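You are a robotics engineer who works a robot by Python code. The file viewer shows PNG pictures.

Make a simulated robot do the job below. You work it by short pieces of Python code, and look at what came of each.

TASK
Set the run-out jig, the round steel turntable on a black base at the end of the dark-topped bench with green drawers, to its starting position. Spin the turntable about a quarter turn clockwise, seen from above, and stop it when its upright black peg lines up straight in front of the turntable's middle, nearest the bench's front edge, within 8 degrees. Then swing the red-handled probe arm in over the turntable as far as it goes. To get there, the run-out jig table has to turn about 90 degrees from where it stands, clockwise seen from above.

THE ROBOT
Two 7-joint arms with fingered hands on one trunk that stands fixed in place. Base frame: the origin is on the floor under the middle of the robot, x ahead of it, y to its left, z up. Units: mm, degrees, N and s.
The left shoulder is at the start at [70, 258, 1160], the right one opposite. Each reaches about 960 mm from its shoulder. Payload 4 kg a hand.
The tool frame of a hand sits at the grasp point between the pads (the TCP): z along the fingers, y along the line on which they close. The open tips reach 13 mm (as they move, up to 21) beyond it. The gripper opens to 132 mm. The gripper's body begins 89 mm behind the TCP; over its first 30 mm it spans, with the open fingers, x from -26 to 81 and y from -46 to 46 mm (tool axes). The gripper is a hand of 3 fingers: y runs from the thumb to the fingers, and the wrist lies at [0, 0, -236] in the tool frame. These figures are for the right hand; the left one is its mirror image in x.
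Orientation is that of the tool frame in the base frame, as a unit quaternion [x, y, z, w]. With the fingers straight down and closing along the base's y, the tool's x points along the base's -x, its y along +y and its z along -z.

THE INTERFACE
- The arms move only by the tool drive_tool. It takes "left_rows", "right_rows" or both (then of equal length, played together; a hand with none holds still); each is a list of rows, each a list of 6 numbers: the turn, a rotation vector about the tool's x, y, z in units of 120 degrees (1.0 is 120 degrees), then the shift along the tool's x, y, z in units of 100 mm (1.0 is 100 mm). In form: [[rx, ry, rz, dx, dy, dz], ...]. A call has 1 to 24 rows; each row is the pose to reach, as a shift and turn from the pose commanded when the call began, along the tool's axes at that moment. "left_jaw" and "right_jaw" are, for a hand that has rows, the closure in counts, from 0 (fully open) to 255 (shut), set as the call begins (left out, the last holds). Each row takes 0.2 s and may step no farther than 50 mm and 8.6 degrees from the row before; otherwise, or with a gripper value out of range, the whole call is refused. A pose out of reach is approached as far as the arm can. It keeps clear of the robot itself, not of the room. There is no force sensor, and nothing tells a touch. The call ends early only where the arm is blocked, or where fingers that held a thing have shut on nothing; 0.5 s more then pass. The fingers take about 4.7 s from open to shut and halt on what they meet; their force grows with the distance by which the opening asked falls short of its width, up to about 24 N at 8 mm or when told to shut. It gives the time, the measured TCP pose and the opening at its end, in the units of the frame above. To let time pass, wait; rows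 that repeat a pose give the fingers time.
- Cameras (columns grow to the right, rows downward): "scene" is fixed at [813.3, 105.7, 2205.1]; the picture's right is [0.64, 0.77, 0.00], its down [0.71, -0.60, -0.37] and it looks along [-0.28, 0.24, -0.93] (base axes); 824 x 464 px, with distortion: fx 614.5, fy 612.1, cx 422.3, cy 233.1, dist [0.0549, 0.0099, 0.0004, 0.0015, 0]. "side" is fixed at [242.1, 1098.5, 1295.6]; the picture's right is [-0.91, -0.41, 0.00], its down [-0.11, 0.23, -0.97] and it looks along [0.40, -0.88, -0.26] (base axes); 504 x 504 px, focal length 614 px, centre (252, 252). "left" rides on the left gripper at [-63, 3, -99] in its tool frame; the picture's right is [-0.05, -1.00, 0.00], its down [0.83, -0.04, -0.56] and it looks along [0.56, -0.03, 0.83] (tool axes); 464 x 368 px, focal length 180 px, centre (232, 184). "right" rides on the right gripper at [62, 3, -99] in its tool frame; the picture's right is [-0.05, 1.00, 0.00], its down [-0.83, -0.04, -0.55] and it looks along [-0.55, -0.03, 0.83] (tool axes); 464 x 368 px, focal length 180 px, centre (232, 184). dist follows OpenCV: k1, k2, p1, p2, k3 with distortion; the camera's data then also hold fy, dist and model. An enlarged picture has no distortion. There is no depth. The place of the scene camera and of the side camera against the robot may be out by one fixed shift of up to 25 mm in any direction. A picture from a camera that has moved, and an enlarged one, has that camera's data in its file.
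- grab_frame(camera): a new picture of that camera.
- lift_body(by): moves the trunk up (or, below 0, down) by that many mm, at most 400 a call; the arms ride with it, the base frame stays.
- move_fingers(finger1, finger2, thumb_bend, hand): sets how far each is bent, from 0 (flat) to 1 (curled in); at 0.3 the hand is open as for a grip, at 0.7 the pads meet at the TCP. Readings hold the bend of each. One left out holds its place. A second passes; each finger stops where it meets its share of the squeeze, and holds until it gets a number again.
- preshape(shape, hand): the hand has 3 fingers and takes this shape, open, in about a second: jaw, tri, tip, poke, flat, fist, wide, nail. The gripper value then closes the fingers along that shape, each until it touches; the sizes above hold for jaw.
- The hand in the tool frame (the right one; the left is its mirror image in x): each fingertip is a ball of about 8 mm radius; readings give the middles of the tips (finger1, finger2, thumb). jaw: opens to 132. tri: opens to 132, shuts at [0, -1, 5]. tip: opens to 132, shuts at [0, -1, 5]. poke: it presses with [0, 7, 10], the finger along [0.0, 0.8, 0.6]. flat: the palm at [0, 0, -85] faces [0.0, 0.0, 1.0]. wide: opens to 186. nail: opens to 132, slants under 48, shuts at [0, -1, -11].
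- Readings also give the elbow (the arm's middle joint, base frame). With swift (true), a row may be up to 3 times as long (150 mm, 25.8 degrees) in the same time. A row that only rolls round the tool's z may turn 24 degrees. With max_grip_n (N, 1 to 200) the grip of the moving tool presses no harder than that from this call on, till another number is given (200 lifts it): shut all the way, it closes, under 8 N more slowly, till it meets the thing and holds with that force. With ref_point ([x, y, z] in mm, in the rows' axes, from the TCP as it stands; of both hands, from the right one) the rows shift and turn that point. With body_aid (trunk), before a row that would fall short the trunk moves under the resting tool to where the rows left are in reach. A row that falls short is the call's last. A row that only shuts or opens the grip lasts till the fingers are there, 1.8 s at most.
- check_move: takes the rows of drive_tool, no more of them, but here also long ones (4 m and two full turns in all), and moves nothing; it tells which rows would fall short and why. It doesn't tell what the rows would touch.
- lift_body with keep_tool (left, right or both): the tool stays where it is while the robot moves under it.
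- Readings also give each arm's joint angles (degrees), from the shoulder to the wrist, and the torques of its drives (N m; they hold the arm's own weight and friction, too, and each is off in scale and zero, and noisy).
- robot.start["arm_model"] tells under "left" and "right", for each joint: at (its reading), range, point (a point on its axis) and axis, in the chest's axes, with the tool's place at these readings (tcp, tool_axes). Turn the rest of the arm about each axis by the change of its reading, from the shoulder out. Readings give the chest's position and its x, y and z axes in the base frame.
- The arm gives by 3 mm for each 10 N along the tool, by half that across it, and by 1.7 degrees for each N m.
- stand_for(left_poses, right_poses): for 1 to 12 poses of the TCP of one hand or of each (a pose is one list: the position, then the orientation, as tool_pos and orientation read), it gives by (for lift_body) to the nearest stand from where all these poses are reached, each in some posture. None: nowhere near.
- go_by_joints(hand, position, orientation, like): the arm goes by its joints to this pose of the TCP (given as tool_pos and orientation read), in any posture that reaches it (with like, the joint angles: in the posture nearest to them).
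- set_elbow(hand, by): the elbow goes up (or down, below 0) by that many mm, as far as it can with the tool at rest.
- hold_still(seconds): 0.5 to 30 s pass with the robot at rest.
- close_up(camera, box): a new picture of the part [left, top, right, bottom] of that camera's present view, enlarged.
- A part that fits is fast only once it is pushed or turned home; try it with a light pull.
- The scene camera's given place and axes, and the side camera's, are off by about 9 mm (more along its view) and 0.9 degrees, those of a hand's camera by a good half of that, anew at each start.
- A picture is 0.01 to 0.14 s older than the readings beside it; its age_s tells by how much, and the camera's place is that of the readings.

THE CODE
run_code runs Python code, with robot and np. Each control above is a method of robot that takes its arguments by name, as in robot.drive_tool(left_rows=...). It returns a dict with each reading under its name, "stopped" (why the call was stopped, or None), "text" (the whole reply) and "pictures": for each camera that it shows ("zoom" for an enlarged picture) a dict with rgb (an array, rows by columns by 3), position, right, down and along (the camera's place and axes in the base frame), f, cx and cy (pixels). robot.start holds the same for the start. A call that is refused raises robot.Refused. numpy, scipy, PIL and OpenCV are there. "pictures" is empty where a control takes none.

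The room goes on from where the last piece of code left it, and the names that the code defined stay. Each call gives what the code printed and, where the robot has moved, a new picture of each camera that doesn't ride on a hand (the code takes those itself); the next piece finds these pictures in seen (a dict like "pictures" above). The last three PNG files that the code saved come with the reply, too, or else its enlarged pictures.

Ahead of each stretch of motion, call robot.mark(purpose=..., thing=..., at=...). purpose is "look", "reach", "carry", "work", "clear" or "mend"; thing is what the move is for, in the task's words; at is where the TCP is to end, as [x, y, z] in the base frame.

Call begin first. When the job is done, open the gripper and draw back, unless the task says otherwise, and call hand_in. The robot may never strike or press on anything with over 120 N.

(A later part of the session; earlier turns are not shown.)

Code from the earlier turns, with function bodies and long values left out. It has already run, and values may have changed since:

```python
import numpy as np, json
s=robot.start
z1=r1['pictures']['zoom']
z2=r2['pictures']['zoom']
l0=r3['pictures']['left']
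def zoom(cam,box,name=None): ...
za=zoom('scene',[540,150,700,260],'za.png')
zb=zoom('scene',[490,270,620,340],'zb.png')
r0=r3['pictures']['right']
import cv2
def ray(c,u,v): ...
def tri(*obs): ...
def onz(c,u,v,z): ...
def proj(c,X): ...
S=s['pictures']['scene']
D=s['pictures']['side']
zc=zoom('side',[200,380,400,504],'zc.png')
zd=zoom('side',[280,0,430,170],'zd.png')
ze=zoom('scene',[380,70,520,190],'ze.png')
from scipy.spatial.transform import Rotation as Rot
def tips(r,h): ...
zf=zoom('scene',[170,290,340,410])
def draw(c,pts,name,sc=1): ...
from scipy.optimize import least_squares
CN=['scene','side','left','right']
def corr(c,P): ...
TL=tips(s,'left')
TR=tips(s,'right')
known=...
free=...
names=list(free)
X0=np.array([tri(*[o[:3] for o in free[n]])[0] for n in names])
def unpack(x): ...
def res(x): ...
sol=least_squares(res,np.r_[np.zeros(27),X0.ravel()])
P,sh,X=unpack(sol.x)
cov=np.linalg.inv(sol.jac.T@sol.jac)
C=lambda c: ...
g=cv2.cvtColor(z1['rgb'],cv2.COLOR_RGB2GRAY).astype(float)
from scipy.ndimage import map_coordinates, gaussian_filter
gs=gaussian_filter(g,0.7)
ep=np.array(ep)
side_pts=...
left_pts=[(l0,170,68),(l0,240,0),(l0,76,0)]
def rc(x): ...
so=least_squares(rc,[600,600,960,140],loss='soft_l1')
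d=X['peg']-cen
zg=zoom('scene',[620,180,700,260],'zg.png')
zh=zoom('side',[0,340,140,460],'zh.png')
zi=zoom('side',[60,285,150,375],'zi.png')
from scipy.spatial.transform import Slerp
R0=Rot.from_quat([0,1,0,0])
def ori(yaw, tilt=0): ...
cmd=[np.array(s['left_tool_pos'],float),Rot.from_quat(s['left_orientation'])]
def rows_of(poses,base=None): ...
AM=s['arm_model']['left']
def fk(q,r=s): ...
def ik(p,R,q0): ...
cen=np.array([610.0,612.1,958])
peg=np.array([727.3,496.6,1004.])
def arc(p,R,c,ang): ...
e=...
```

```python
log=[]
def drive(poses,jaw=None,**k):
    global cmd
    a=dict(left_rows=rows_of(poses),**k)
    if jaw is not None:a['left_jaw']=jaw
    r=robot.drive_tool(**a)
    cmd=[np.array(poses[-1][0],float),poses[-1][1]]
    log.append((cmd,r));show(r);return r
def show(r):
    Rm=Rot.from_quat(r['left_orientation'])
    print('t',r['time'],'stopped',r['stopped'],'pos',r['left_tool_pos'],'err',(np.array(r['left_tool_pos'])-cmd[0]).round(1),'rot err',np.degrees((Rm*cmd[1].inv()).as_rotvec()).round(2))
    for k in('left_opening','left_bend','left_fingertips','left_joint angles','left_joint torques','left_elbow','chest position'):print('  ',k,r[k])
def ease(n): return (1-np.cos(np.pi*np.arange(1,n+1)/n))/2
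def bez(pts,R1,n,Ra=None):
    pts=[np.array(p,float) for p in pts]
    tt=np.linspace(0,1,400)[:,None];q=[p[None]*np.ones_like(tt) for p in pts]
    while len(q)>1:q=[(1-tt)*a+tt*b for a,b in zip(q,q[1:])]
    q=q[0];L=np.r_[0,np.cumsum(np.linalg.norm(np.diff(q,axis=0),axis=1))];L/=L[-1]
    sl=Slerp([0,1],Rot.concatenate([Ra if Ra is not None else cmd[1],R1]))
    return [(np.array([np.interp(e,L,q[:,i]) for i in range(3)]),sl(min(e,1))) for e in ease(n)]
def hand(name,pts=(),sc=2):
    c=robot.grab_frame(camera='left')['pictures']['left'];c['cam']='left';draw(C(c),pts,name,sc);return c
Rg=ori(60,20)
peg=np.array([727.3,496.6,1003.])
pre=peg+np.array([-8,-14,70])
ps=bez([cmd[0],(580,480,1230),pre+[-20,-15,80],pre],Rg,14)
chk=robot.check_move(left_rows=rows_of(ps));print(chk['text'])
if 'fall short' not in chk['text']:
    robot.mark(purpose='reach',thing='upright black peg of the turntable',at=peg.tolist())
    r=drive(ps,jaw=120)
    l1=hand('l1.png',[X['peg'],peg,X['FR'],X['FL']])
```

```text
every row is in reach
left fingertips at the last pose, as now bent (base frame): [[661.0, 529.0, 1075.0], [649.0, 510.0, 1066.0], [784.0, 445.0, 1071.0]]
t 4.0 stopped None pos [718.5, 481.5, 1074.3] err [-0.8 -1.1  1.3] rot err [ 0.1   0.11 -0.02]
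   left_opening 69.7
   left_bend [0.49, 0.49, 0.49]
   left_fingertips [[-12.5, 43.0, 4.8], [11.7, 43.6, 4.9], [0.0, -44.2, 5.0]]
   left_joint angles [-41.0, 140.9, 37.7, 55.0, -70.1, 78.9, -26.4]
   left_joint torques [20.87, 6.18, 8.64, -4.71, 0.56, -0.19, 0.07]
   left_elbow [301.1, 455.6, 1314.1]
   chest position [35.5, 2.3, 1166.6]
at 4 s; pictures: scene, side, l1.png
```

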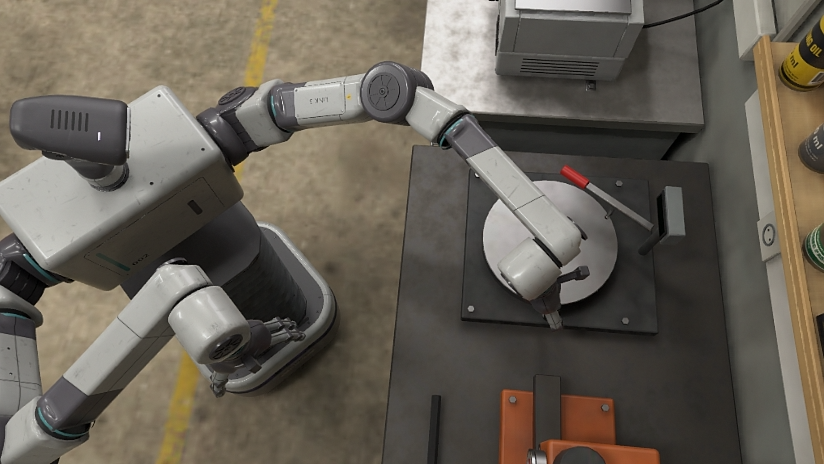

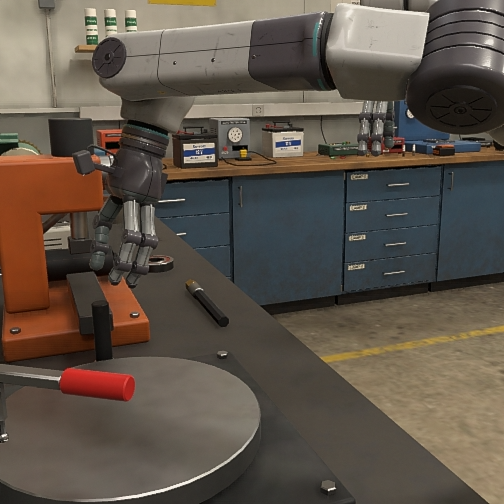

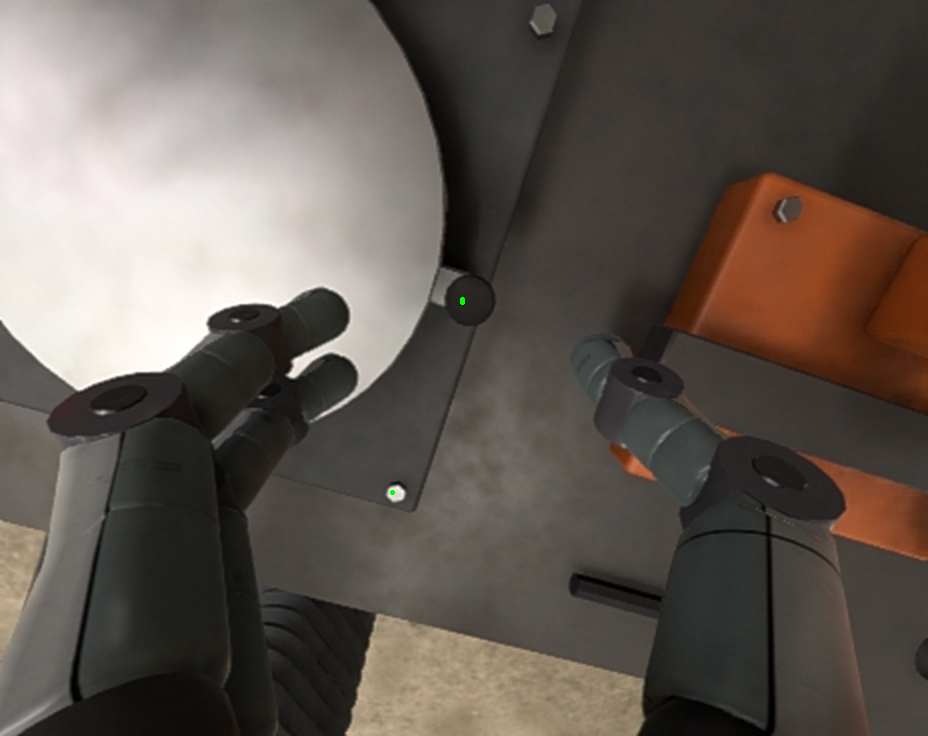

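```python
zj=zoom('side',[70,210,180,320]);zj['cam']='side'
T1=tips(r,'left')
draw(C(zj),list(T1)+[X['peg']],'zj.png',2)
known+=[(l1,160,157.5,T1[0],1.5),(l1,166.5,189,T1[1],1.5),(l1,299.5,181,T1[2],1.5)]
free['peg'].append((l1,234.7,149.8,.5));free['FR'].append((l1,197.8,246.3,.5));free['pb2'].append((l1,395,104,.5))
free['BR']=[(z1,512,395,1),(l1,271.5,9.3,.5)]
names=list(free)
X0=np.array([tri(*[o[:3] for o in free[n]])[0] for n in names])
sol=least_squares(res,np.r_[np.zeros(27),X0.ravel()])
P,sh,X=unpack(sol.x)
print(sol.cost,sh.round(1));print({k:v.round(2) for k,v in P.items()})
for k,v in X.items():print(k,v.round(1))
print(res(sol.x).round(1))
left_pts+=[(l1,221.5,105),(l1,186,0),(l1,200,180),(l1,20,182)]
so=least_squares(rc,[600,600,960,140],loss='soft_l1');print(so.x,np.round(rc(so.x),1)[-16:])
print((X['FL']+X['BR'])/2)
```

```text
None 2813.9 833.9 192.4 (504, 504, 3)
23.007858936115124 [-6.2 -4.1 -4. ]
{'scene': array([-8.5 , -2.33, -0.04,  0.01, -0.33,  0.6 ]), 'side': array([ 6.87,  6.25,  5.64,  0.43, -0.34,  0.52]), 'left': array([ 1.39, -1.59,  5.1 , -0.1 , -0.22, -0.06]), 'right': array([-1.66,  1.16,  5.39, -0.49, -0.25,  0.53])}
peg [ 729.2  496.1 1028.6]
FR [612.1 385.9 935.7]
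FL [384.5 612.2 935.7]
hend [ 529.9  709.7 1049.4]
ball [657.3 731.8 984.7]
brush [698.  215.1 908.4]
pb1 [805.  322.  944.8]
pb2 [932.4 449.7 944.8]
corner [212.4 561.  898.7]
bcorner [359.1 611.  927.3]
tcorner [123.7 646.1 870.8]
BR [839.3 612.6 935.3]
[-0.5  0.8  1.  -1.  -0.3  0.6 -0.4  0.1 -0.1 -0.1 -0.1 -0.5 -0.1 -0.3
 -0.4  1.  -0.2  0.2  0.4 -1.8  1.  -1.4 -0.1  0.2  0.6 -1.7 -0.9 -0.6
  0.4 -0.5  0.4  0.2  0.9  0.4 -0.   1.  -0.3  0.5  0.8  0.9  0.3 -0.1
 -0.7  0.1 -0.2 -0.1  0.2  0.3  0.1  2.  -0.1  0.  -0.5 -0.5 -0.3  0.1
  0.3 -0.5 -0.4 -0.1 -0.2 -0.  -0.1 -0.  -0.1 -0.   0.5 -0.1  0.1 -0.3
 -0.4 -0.4  0.   0.   0.   0.1 -0.3  0.1 -0.  -0.2 -0.1 -0.1  0.   0.2
 -0.1  0.2  0.3  0.2 -0.   0.3  0.1 -0.  -0.3  0.6 -1.1  0.7  0.2 -0.2
  0.1  0.1 -0.3 -0.4 -0.6  0.  -0.6  1.  -0.1  0.5  0.4  0.7 -0.6  0.9
  0.5 -0.5  1.7 -0.3 -0.6 -0.2 -0.6  0.4  1.8 -1.4 -0.7  1.5 -0.5 -0.3
 -0.3  0.   0. ]
[611.49316241 612.64650618 958.34893673 144.07127189] [ 1.   0.5  0.2  1.   2.9  4.8 -0.3  0.4  0.5  1.8  0.1 -1.5  0.6  2.9
  3.6  1.3]
[611.92492001 612.39745977 935.51622277]
at 4 s; pictures: zj.png
```

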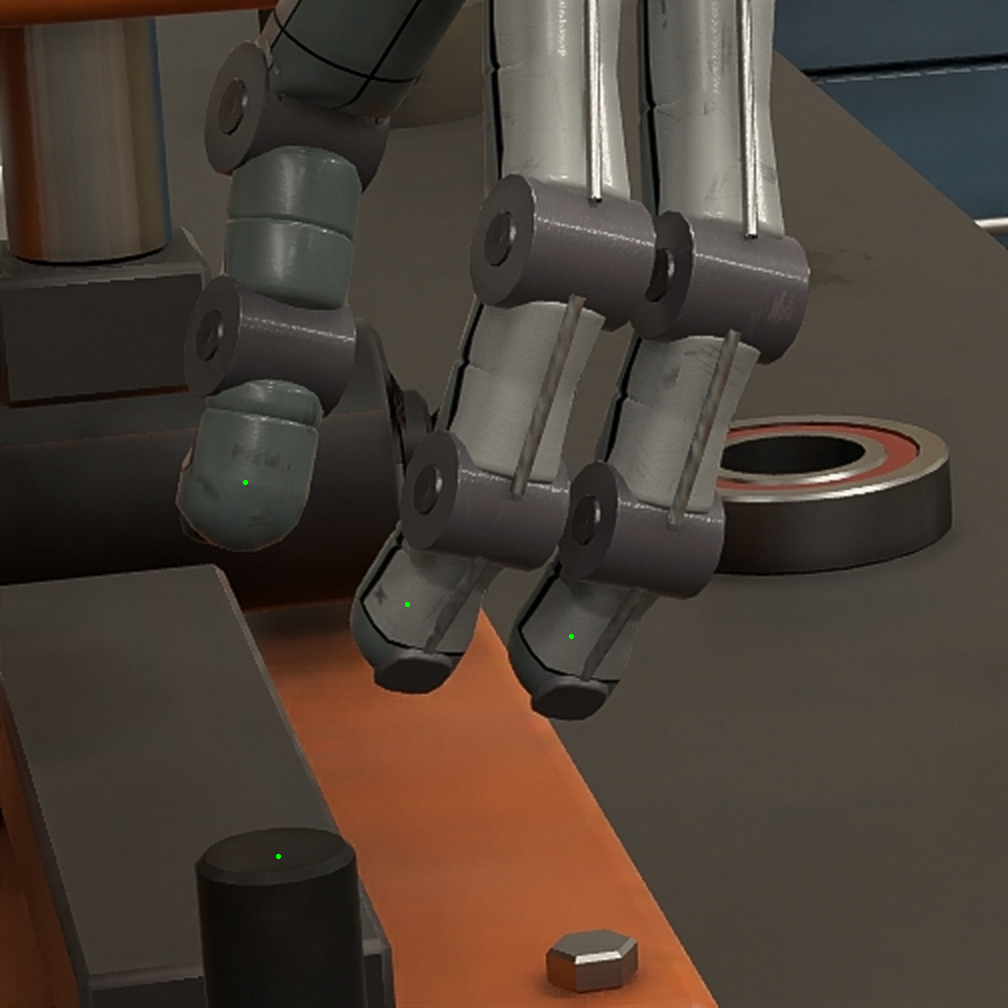

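```python
cen=np.array([611.7,612.5,958.]);pegc=np.array([729.2,496.1,997.])
G=pegc-Rg.apply([0,0,5])+[0.6,0.8,0]
drive(bez([cmd[0],G],Rg,6),jaw=160)
r=drive([(G,Rg)],jaw=255,max_grip_n=16)
print(tips(r,'left').round(1))
l2=hand('l2.png',[X['peg']])
zk=zoom('side',[50,260,170,380],'zk.png')
```

```text
t 5.4 stopped None pos [728.2, 493.6, 1005.0] err [-0.7 -1.8  3.3] rot err [0.03 0.2  0.08]
   left_opening 49.5
   left_bend [0.55, 0.55, 0.55]
   left_fingertips [[-12.0, 33.3, 5.0], [12.6, 32.8, 5.0], [0.9, -33.4, 4.3]]
   left_joint angles [-47.1, 140.6, 36.1, 54.4, -69.7, 72.0, -25.7]
   left_joint torques [21.73, 6.46, 8.54, -5.07, 0.48, -0.4, 0.03]
   left_elbow [315.4, 458.8, 1287.4]
   chest position [35.7, 2.4, 1166.6]
t 7.5 stopped None pos [728.4, 494.3, 1003.9] err [-0.5 -1.1  2.2] rot err [-0.01  0.31 -0.  ]
   left_opening 14.2
   left_bend [0.67, 0.66, 0.66]
   left_fingertips [[-11.9, 13.5, 5.0], [12.1, 14.7, 5.4], [0.4, -15.9, 3.8]]
   left_joint angles [-47.0, 140.6, 36.2, 54.4, -69.7, 72.0, -25.7]
   left_joint torques [21.87, 5.26, 7.86, -4.79, 0.32, 0.03, 0.11]
   left_elbow [311.1, 456.9, 1286.0]
   chest position [36.5, 2.0, 1166.7]
[[ 723.2  512.2 1003.3]
 [ 710.9  493.4  994.8]
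 [ 742.6  487.1 1000.1]]
zk.png 2579.4 848.4 -33.6 (504, 504, 3)
at 8 s; pictures: scene, side, l2.png, zk.png
```

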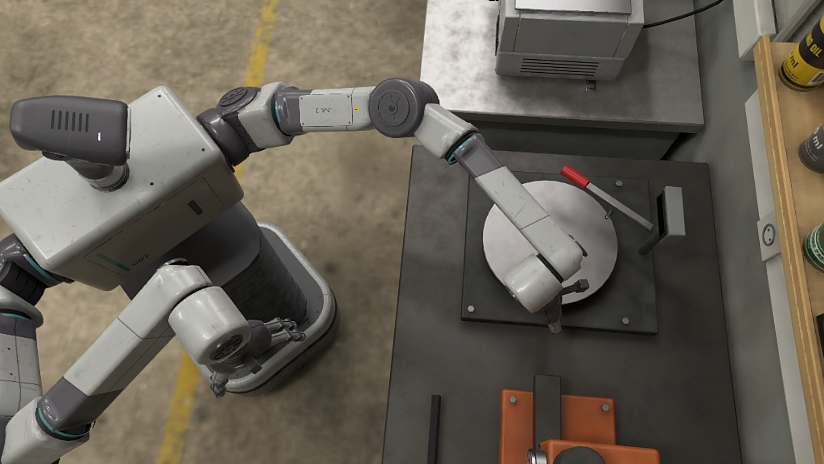

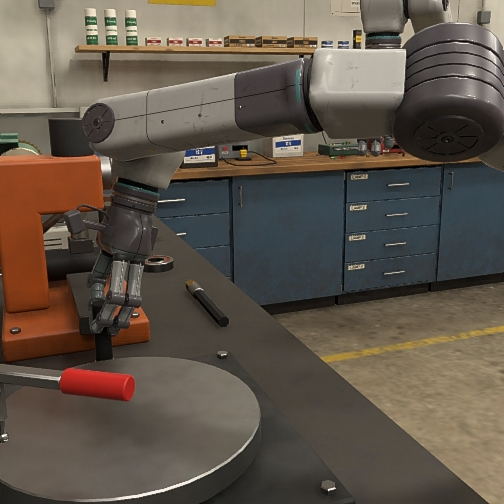

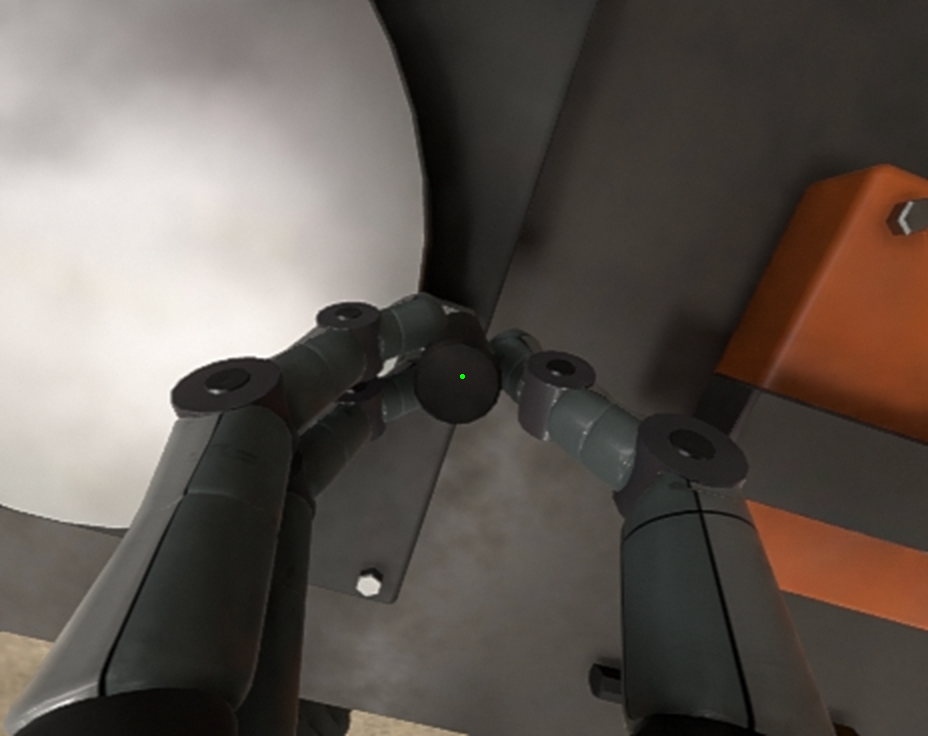

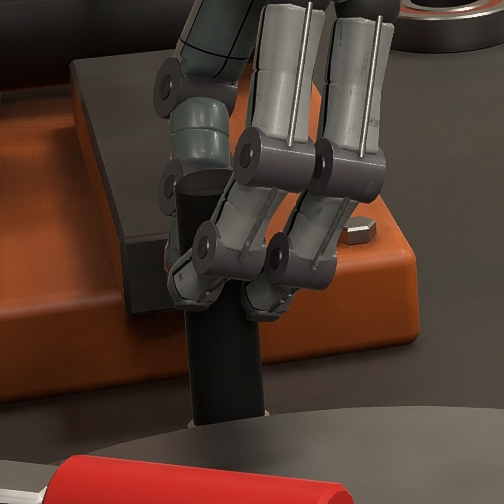

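```python
ps=[arc(G,Rg,cen,-90*e) for e in ease(24)]
chk=robot.check_move(left_rows=rows_of(ps));print(chk['text'])
if 'fall short' not in chk['text']:
    robot.mark(purpose='work',thing='turntable, by its upright black peg',at=ps[-1][0].tolist())
    r=drive(ps)
    print(tips(r,'left').round(1))
    tgt=cen+165*np.array([np.cos(np.radians(-134.85)),np.sin(np.radians(-134.85)),0]);tgt[2]=1028.6
    l3=hand('l3.png',[tgt,X['FL'],X['FR']])
    zl=zoom('scene',[440,140,720,350]);zl['cam']='scene';draw(C(zl),[tgt,cen],'zl.png')
    zm=zoom('side',[200,300,360,460]);zm['cam']='side';draw(C(zm),[tgt,tgt-[0,0,70]],'zm.png')
```

```text
every row is in reach
left fingertips at the last pose, as now bent (base frame): [[511.0, 499.0, 1003.0], [493.0, 512.0, 995.0], [487.0, 479.0, 1000.0]]
t 12.8 stopped None pos [493.2, 494.8, 1003.1] err [-1.4 -0.5  1.4] rot err [-0.25  0.03  0.05]
   left_opening 14.1
   left_bend [0.67, 0.66, 0.66]
   left_fingertips [[-12.8, 13.2, 4.2], [11.9, 14.5, 4.9], [0.4, -15.9, 3.8]]
   left_joint angles [-12.3, 77.9, 40.4, 102.5, -89.3, 90.5, -113.7]
   left_joint torques [8.35, 16.08, 11.18, 2.22, 1.1, 0.06, 0.03]
   left_elbow [72.3, 593.1, 1104.5]
   chest position [36.1, 2.2, 1166.4]
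[[ 511.5  499.5 1003.5]
 [ 492.2  512.1  994.4]
 [ 486.1  480.5  999.5]]
None 1342.8 72.2 203.9 (460, 824, 3)
None 1934.6 163.8 -151.2 (504, 504, 3)
at 13 s; pictures: scene, side, l3.png, zl.png, zm.png
```

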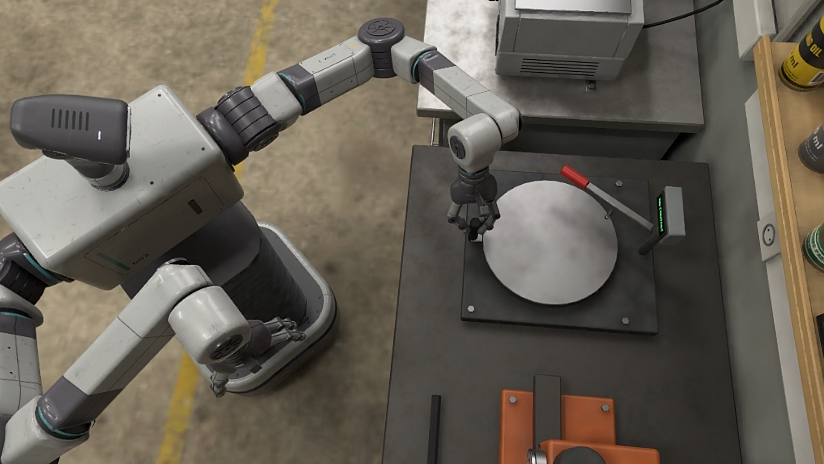

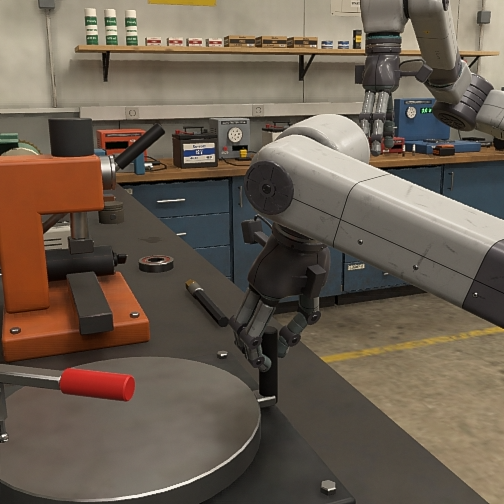

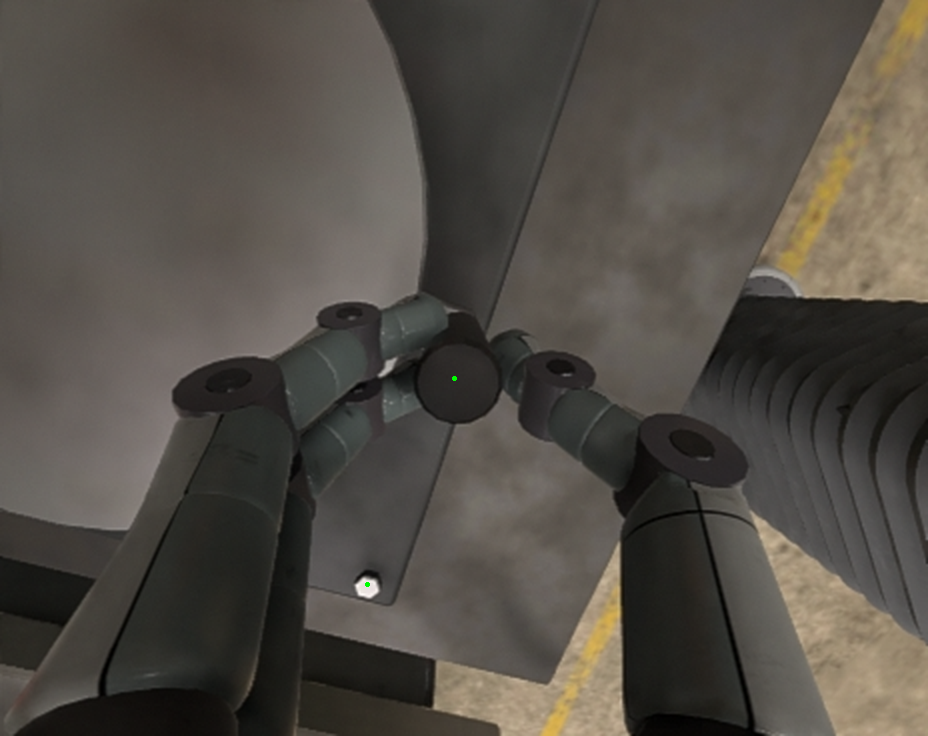

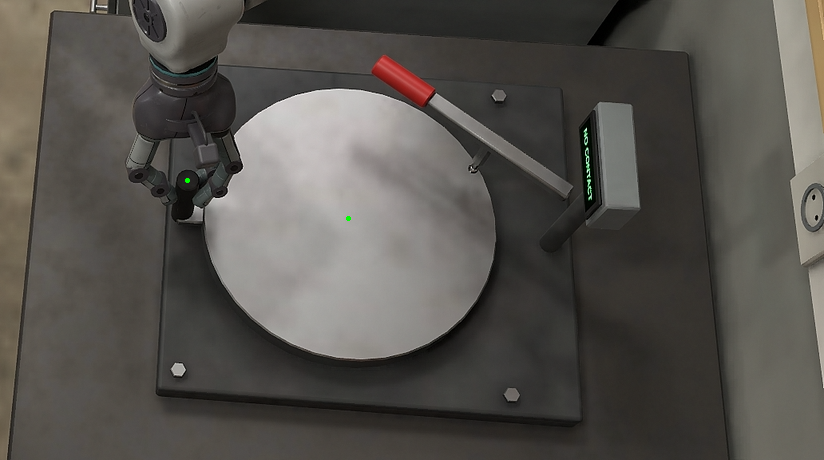

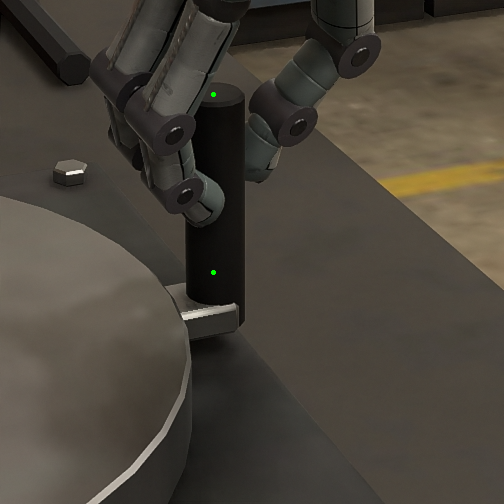

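```python
h1=tri((C(za),276,146),(C(zh),228,182));h0=tri((C(za),180,79),(C(zh),466,210));print(h0,h1)
ae=onz(C(zg),371,270,1056);ah=onz(C(za),283,148,1056);print(ae,ah,np.degrees(np.arctan2(*(ae-ah)[1::-1])))
hc=(h0[0]+h1[0])/2;print(hc)
Rh=ori(9.8,12)
H=hc+[-2,-0.3,-2]-Rh.apply([0,0,5])
preH=H+[0,0,52]
p0=cmd[0].copy()
ps=bez([p0,p0+[0,0,110],p0+[0,0,130],preH+[-10,-30,60],preH],Rh,13)
print(np.array([p for p,_ in ps]).round())
chk=robot.check_move(left_rows=rows_of(ps));print(chk['text'])
if 'fall short' not in chk['text']:
    robot.mark(purpose='clear',thing='upright black peg of the turntable',at=p0.tolist())
    r=drive([tuple(cmd)],jaw=140)
    if r['left_opening']>45:
        robot.mark(purpose='reach',thing='red handle of the probe arm',at=H.tolist())
        r=drive(ps)
        l4=hand('l4.png',[h0[0],h1[0],ae,X['FL'],X['ball']])
        zl=zoom('scene',[440,140,720,350]);zl['cam']='scene';draw(C(zl),[tgt,cen],'zl.png')
        zn=zoom('side',[0,250,300,450]);zn['cam']='side';draw(C(zn),[tgt,hc]+list(tips(r,'left')),'zn.png',2)
```

```text
(array([ 530. ,  709.7, 1049.5]), [0.7, 0.7]) (array([ 589.1,  720.2, 1049.6]), [1.1, 1.1])
[ 740.11647576  746.72790196 1056.        ] [ 592.48193752  717.88964934 1056.        ] 11.0527212727489
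[ 559.55  714.95 1049.55]
[[ 495.  495. 1006.]
 [ 495.  495. 1020.]
 [ 495.  496. 1043.]
 [ 496.  501. 1072.]
 [ 501.  517. 1102.]
 [ 509.  549. 1122.]
 [ 520.  585. 1132.]
 [ 530.  622. 1136.]
 [ 539.  656. 1134.]
 [ 547.  683. 1128.]
 [ 553.  703. 1118.]
 [ 556.  712. 1108.]
 [ 557.  714. 1104.]]
every row is in reach
left fingertips at the last pose, as now bent (base frame): [[565.0, 728.0, 1105.0], [542.0, 725.0, 1099.0], [559.0, 697.0, 1103.0]]
t 14.3 stopped None pos [492.8, 494.6, 1003.2] err [-1.8 -0.7  1.5] rot err [-0.36  0.06  0.03]
   left_opening 58.8
   left_bend [0.52, 0.52, 0.52]
   left_fingertips [[-12.0, 36.8, 4.5], [11.4, 37.0, 5.0], [-0.4, -39.3, 3.1]]
   left_joint angles [-12.3, 77.8, 40.4, 102.5, -89.3, 90.5, -113.7]
   left_joint torques [8.93, 16.83, 10.84, 1.86, 0.93, -0.3, 0.07]
   left_elbow [72.6, 595.6, 1102.6]
   chest position [35.7, 2.0, 1166.4]
t 17.4 stopped None pos [554.5, 715.1, 1106.2] err [-2.   0.6  1.8] rot err [ 0.   -0.1   0.12]
   left_opening 59.3
   left_bend [0.52, 0.52, 0.52]
   left_fingertips [[-11.8, 37.6, 4.9], [11.4, 37.0, 5.0], [-0.4, -39.3, 3.1]]
   left_joint angles [-22.8, 109.0, 37.9, 51.4, -76.0, 90.5, -106.0]
   left_joint torques [12.8, 17.46, 9.32, -1.32, 0.76, -0.21, 0.08]
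   left_elbow [162.8, 573.5, 1256.2]
   chest position [34.5, 2.9, 1165.6]
None 1342.8 72.2 203.9 (460, 824, 3)
None 1031.8 423.4 87.4 (504, 504, 3)
at 17 s; pictures: scene, side, l4.png, zl.png, zn.png
```

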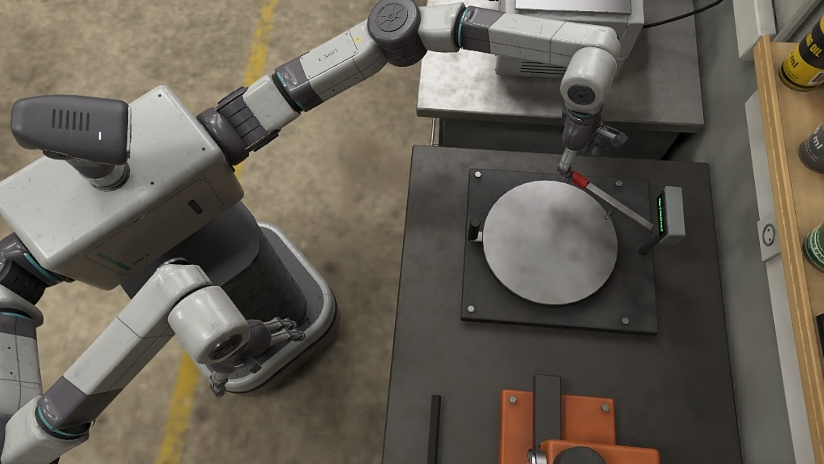

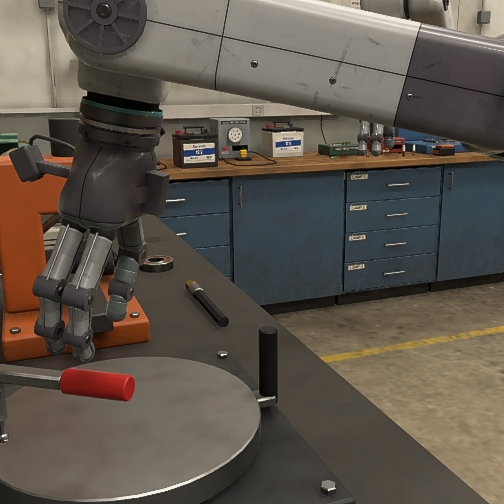

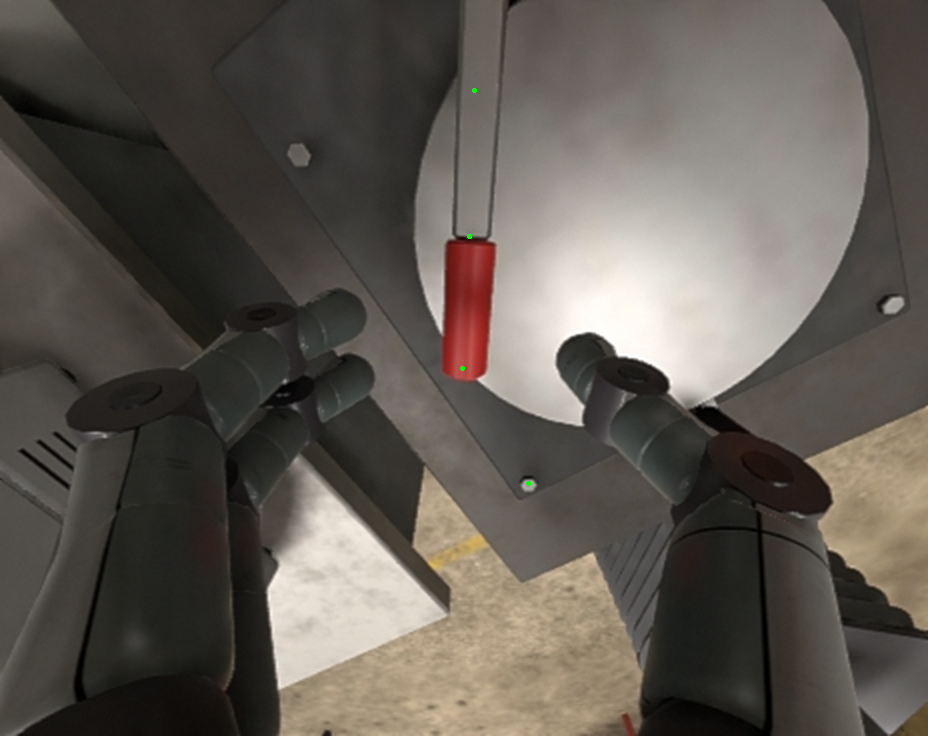

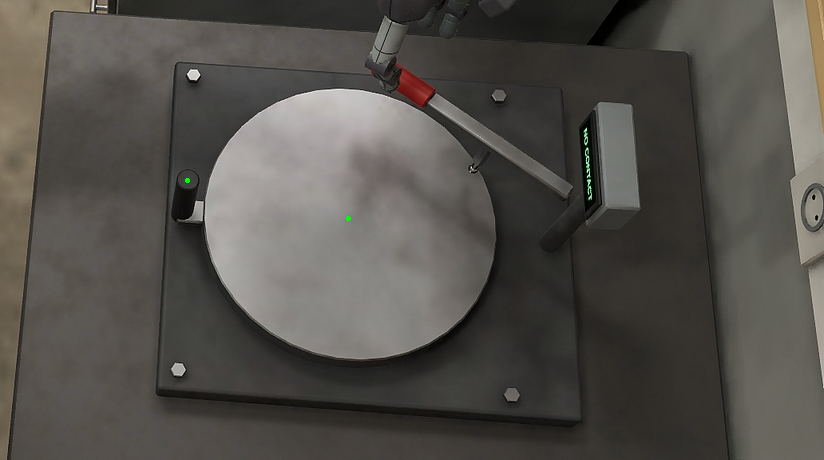

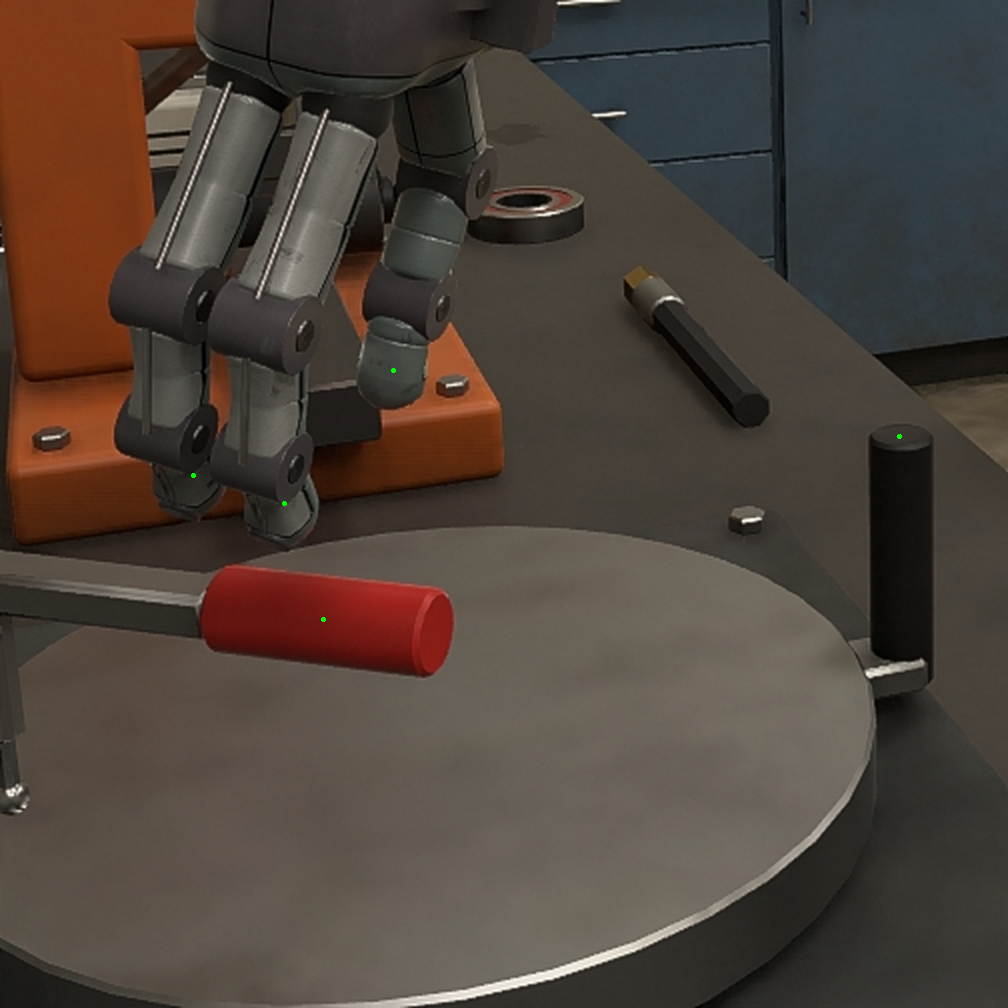

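```python
Rh=ori(10.1,12)
H=hc+[0,-0.6,-3.5]-Rh.apply([0,0,5])
drive(bez([cmd[0],H],Rh,5),jaw=165)
rg=drive([(H,Rh)],jaw=255,max_grip_n=12)
print(tips(rg,'left').round(1))
l5=hand('l5.png',[h0[0],h1[0]])
pv=np.array([744.5,747.3,1049.5])
if 15<rg['left_opening']<28:
    robot.mark(purpose='work',thing='red-handled probe arm',at=arc(H,Rh,pv,35)[0].tolist())
    r=drive([arc(H,Rh,pv,28*e) for e in ease(12)]);ang=28
    l6=hand('l6.png')
    zl=zoom('scene',[440,140,720,350]);zl['cam']='scene';draw(C(zl),[tgt,cen,pv],'zl.png')
```

```text
t 18.7 stopped None pos [556.5, 713.5, 1054.0] err [-2.  -0.7  3.1] rot err [ 0.   -0.1  -0.18]
   left_opening 47.4
   left_bend [0.56, 0.56, 0.55]
   left_fingertips [[-12.8, 31.3, 5.1], [11.7, 30.8, 4.6], [0.0, -33.5, 5.1]]
   left_joint angles [-24.6, 105.6, 35.8, 55.8, -76.3, 85.1, -104.5]
   left_joint torques [12.72, 17.67, 10.54, -1.02, 0.88, -0.37, 0.09]
   left_elbow [153.2, 580.0, 1233.6]
   chest position [34.6, 3.0, 1165.5]
t 20.8 stopped None pos [556.6, 713.4, 1053.9] err [-1.9 -0.8  3. ] rot err [ 0.   -0.1  -0.18]
   left_opening 18.5
   left_bend [0.65, 0.66, 0.64]
   left_fingertips [[-11.5, 16.4, 4.6], [11.1, 14.9, 5.3], [-0.2, -17.2, 3.9]]
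   left_joint angles [-24.5, 105.6, 35.8, 55.8, -76.3, 85.1, -104.4]
   left_joint torques [13.16, 17.73, 10.27, -1.12, 0.84, -0.33, -0.03]
   left_elbow [151.6, 576.7, 1233.3]
   chest position [34.6, 3.0, 1165.5]
[[ 565.8  731.7 1051.8]
 [ 544.4  726.4 1046.4]
 [ 560.6  696.6 1050.1]]
t 23.6 stopped None pos [594.3, 629.1, 1053.0] err [-1.5 -1.6  2.1] rot err [-0.    0.34 -0.04]
   left_opening 18.2
   left_bend [0.65, 0.66, 0.64]
   left_fingertips [[-11.5, 16.4, 4.6], [11.1, 14.9, 5.3], [-0.2, -17.2, 3.9]]
   left_joint angles [-27.4, 112.2, 36.5, 65.7, -78.5, 83.4, -62.0]
   left_joint torques [14.4, 15.56, 10.69, -2.6, 0.58, -0.91, 0.05]
   left_elbow [179.5, 564.8, 1258.2]
   chest position [34.3, 2.5, 1165.9]
None 1342.8 72.2 203.9 (460, 824, 3)
at 24 s; pictures: scene, side, l5.png, l6.png, zl.png
```

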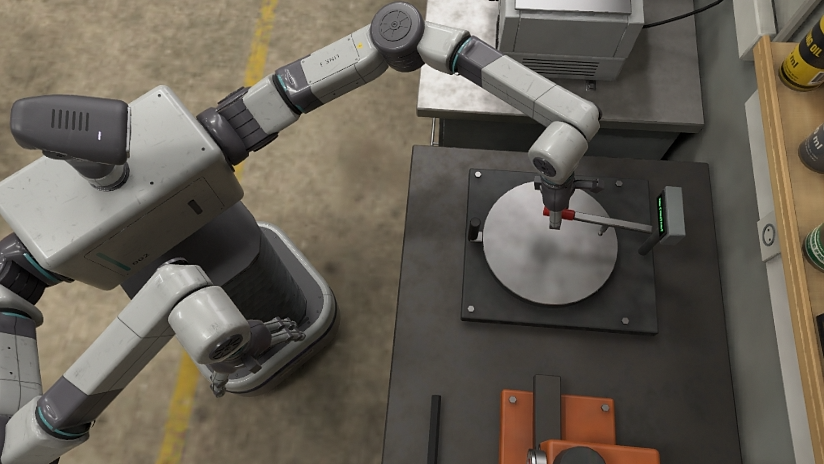

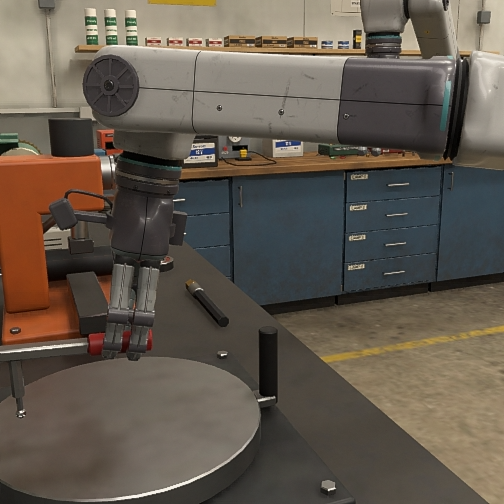

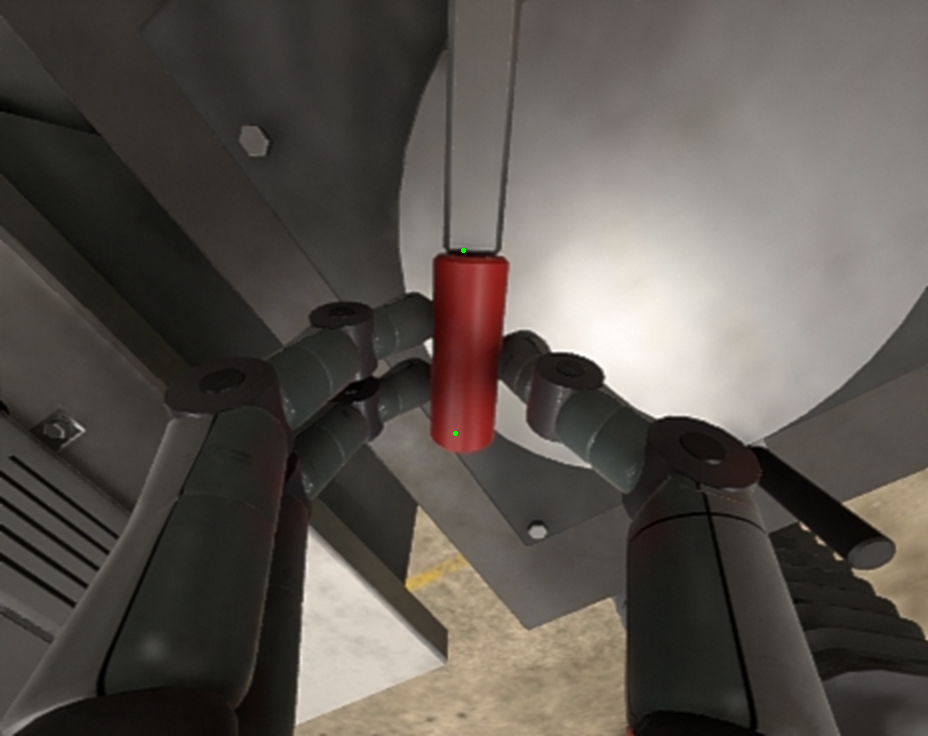

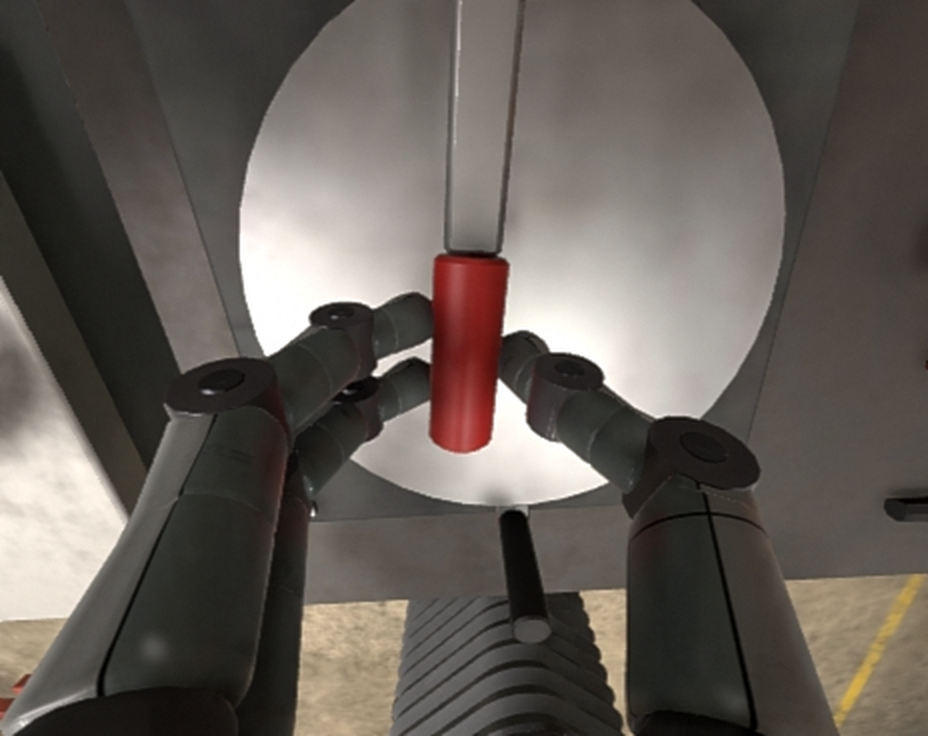

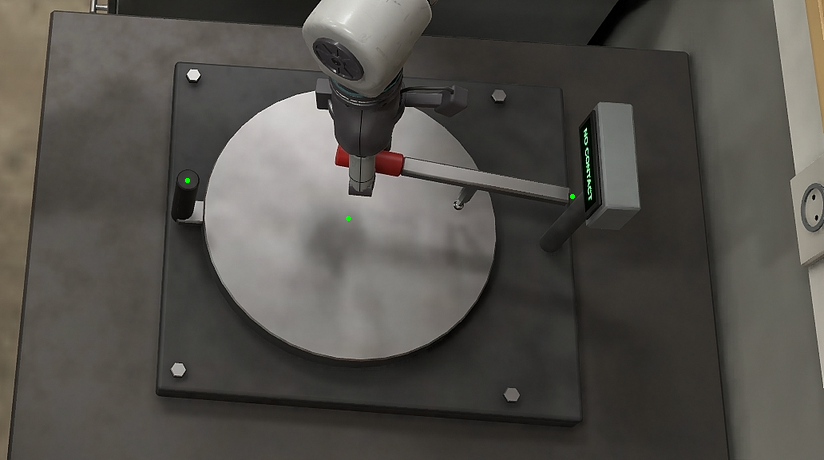

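```python
def swing(to,n):
    global ang
    r=drive([arc(H,Rh,pv,ang+(to-ang)*e) for e in ease(n)]);ang=to
    print('err in tool axes',cmd[1].inv().apply(np.array(r['left_tool_pos'])-cmd[0]).round(1),np.degrees((cmd[1].inv()*Rot.from_quat(r['left_orientation'])).as_rotvec()).round(2))
    return r
def look(name):
    z=zoom('scene',[530,175,700,270]);z['cam']='scene'
    draw(C(z),[arc(X['ball'],Rh,pv,a)[0] for a in(0,35,45,55)]+[arc(h1[0],Rh,pv,a)[0] for a in(30,35,40,45,50,55)],name);return z
r=swing(36,6)
l7=hand('l7.png');zo=look('zo.png')
```

```text
t 25.2 stopped None pos [610.2, 610.1, 1052.6] err [-3.3 -1.1  1.7] rot err [ 0.02  0.29 -0.06]
   left_opening 18.7
   left_bend [0.65, 0.65, 0.64]
   left_fingertips [[-11.5, 16.4, 4.6], [11.5, 15.9, 4.7], [-0.3, -17.8, 3.0]]
   left_joint angles [-30.1, 116.8, 36.2, 64.5, -76.3, 82.6, -51.9]
   left_joint torques [16.1, 14.68, 11.58, -3.01, 1.09, -1.29, 0.0]
   left_elbow [199.5, 555.8, 1270.1]
   chest position [34.0, 2.7, 1165.9]
err in tool axes [ 2.7  1.6 -2.3] [-0.2   0.19  0.1 ]
None 2972.9 -510.6 281.3 (460, 824, 3)
at 25 s; pictures: scene, side, l7.png, zo.png
```

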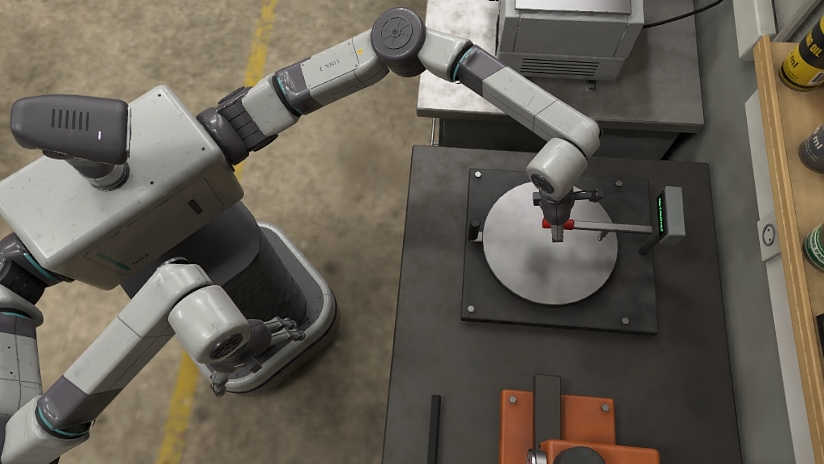

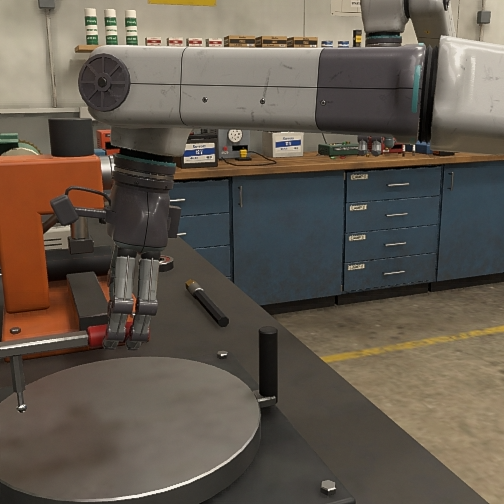

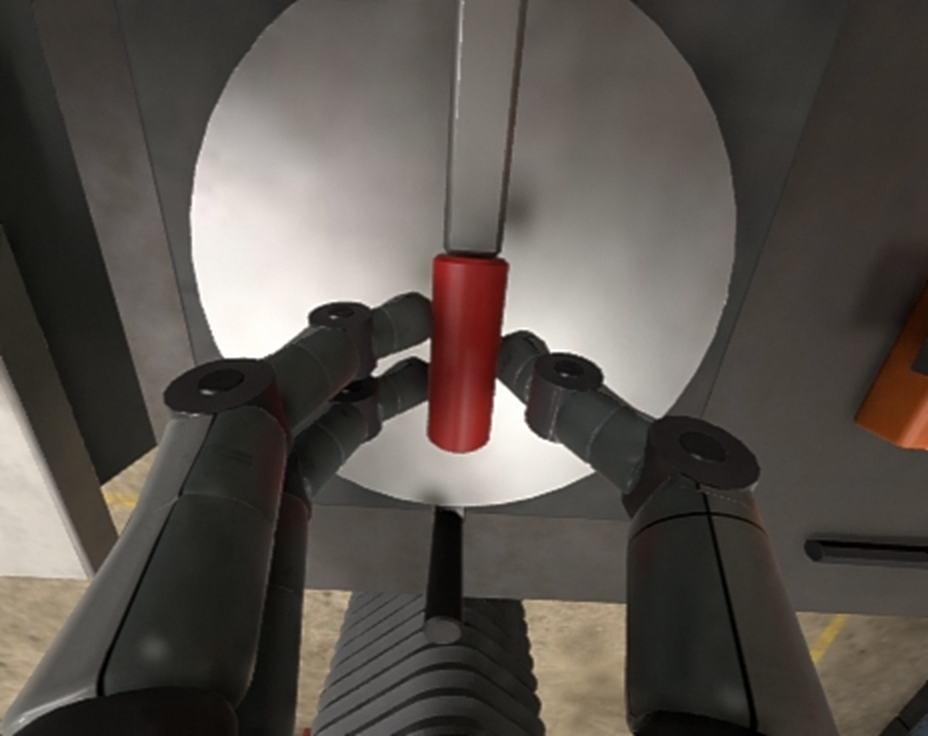

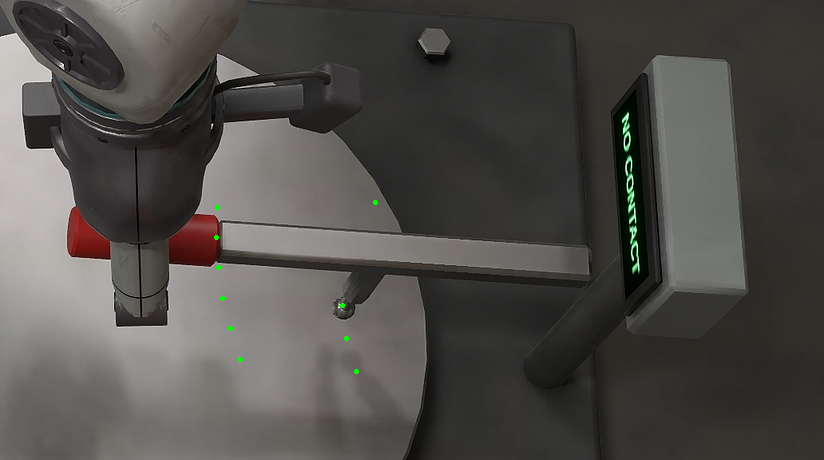

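```python
r=swing(38,3)
l8=hand('l8.png');zp=look('zp.png')
```

```text
t 26.1 stopped None pos [613.0, 609.8, 1051.4] err [-5.3  3.1  0.5] rot err [0.14 0.62 0.14]
   left_opening 18.6
   left_bend [0.64, 0.64, 0.65]
   left_fingertips [[-12.6, 18.5, 5.2], [12.7, 18.2, 6.4], [0.4, -15.2, 3.1]]
   left_joint angles [-31.1, 118.1, 36.1, 63.5, -75.6, 82.8, -49.7]
   left_joint torques [15.71, 17.01, 13.34, -0.8, 2.5, -2.44, 0.18]
   left_elbow [204.5, 547.4, 1273.5]
   chest position [33.3, 3.0, 1164.8]
err in tool axes [ 1.1  6.1 -0.7] [-0.57  0.31 -0.02]
None 2972.9 -510.6 281.3 (460, 824, 3)
at 26 s; pictures: scene, side, l8.png, zp.png
```

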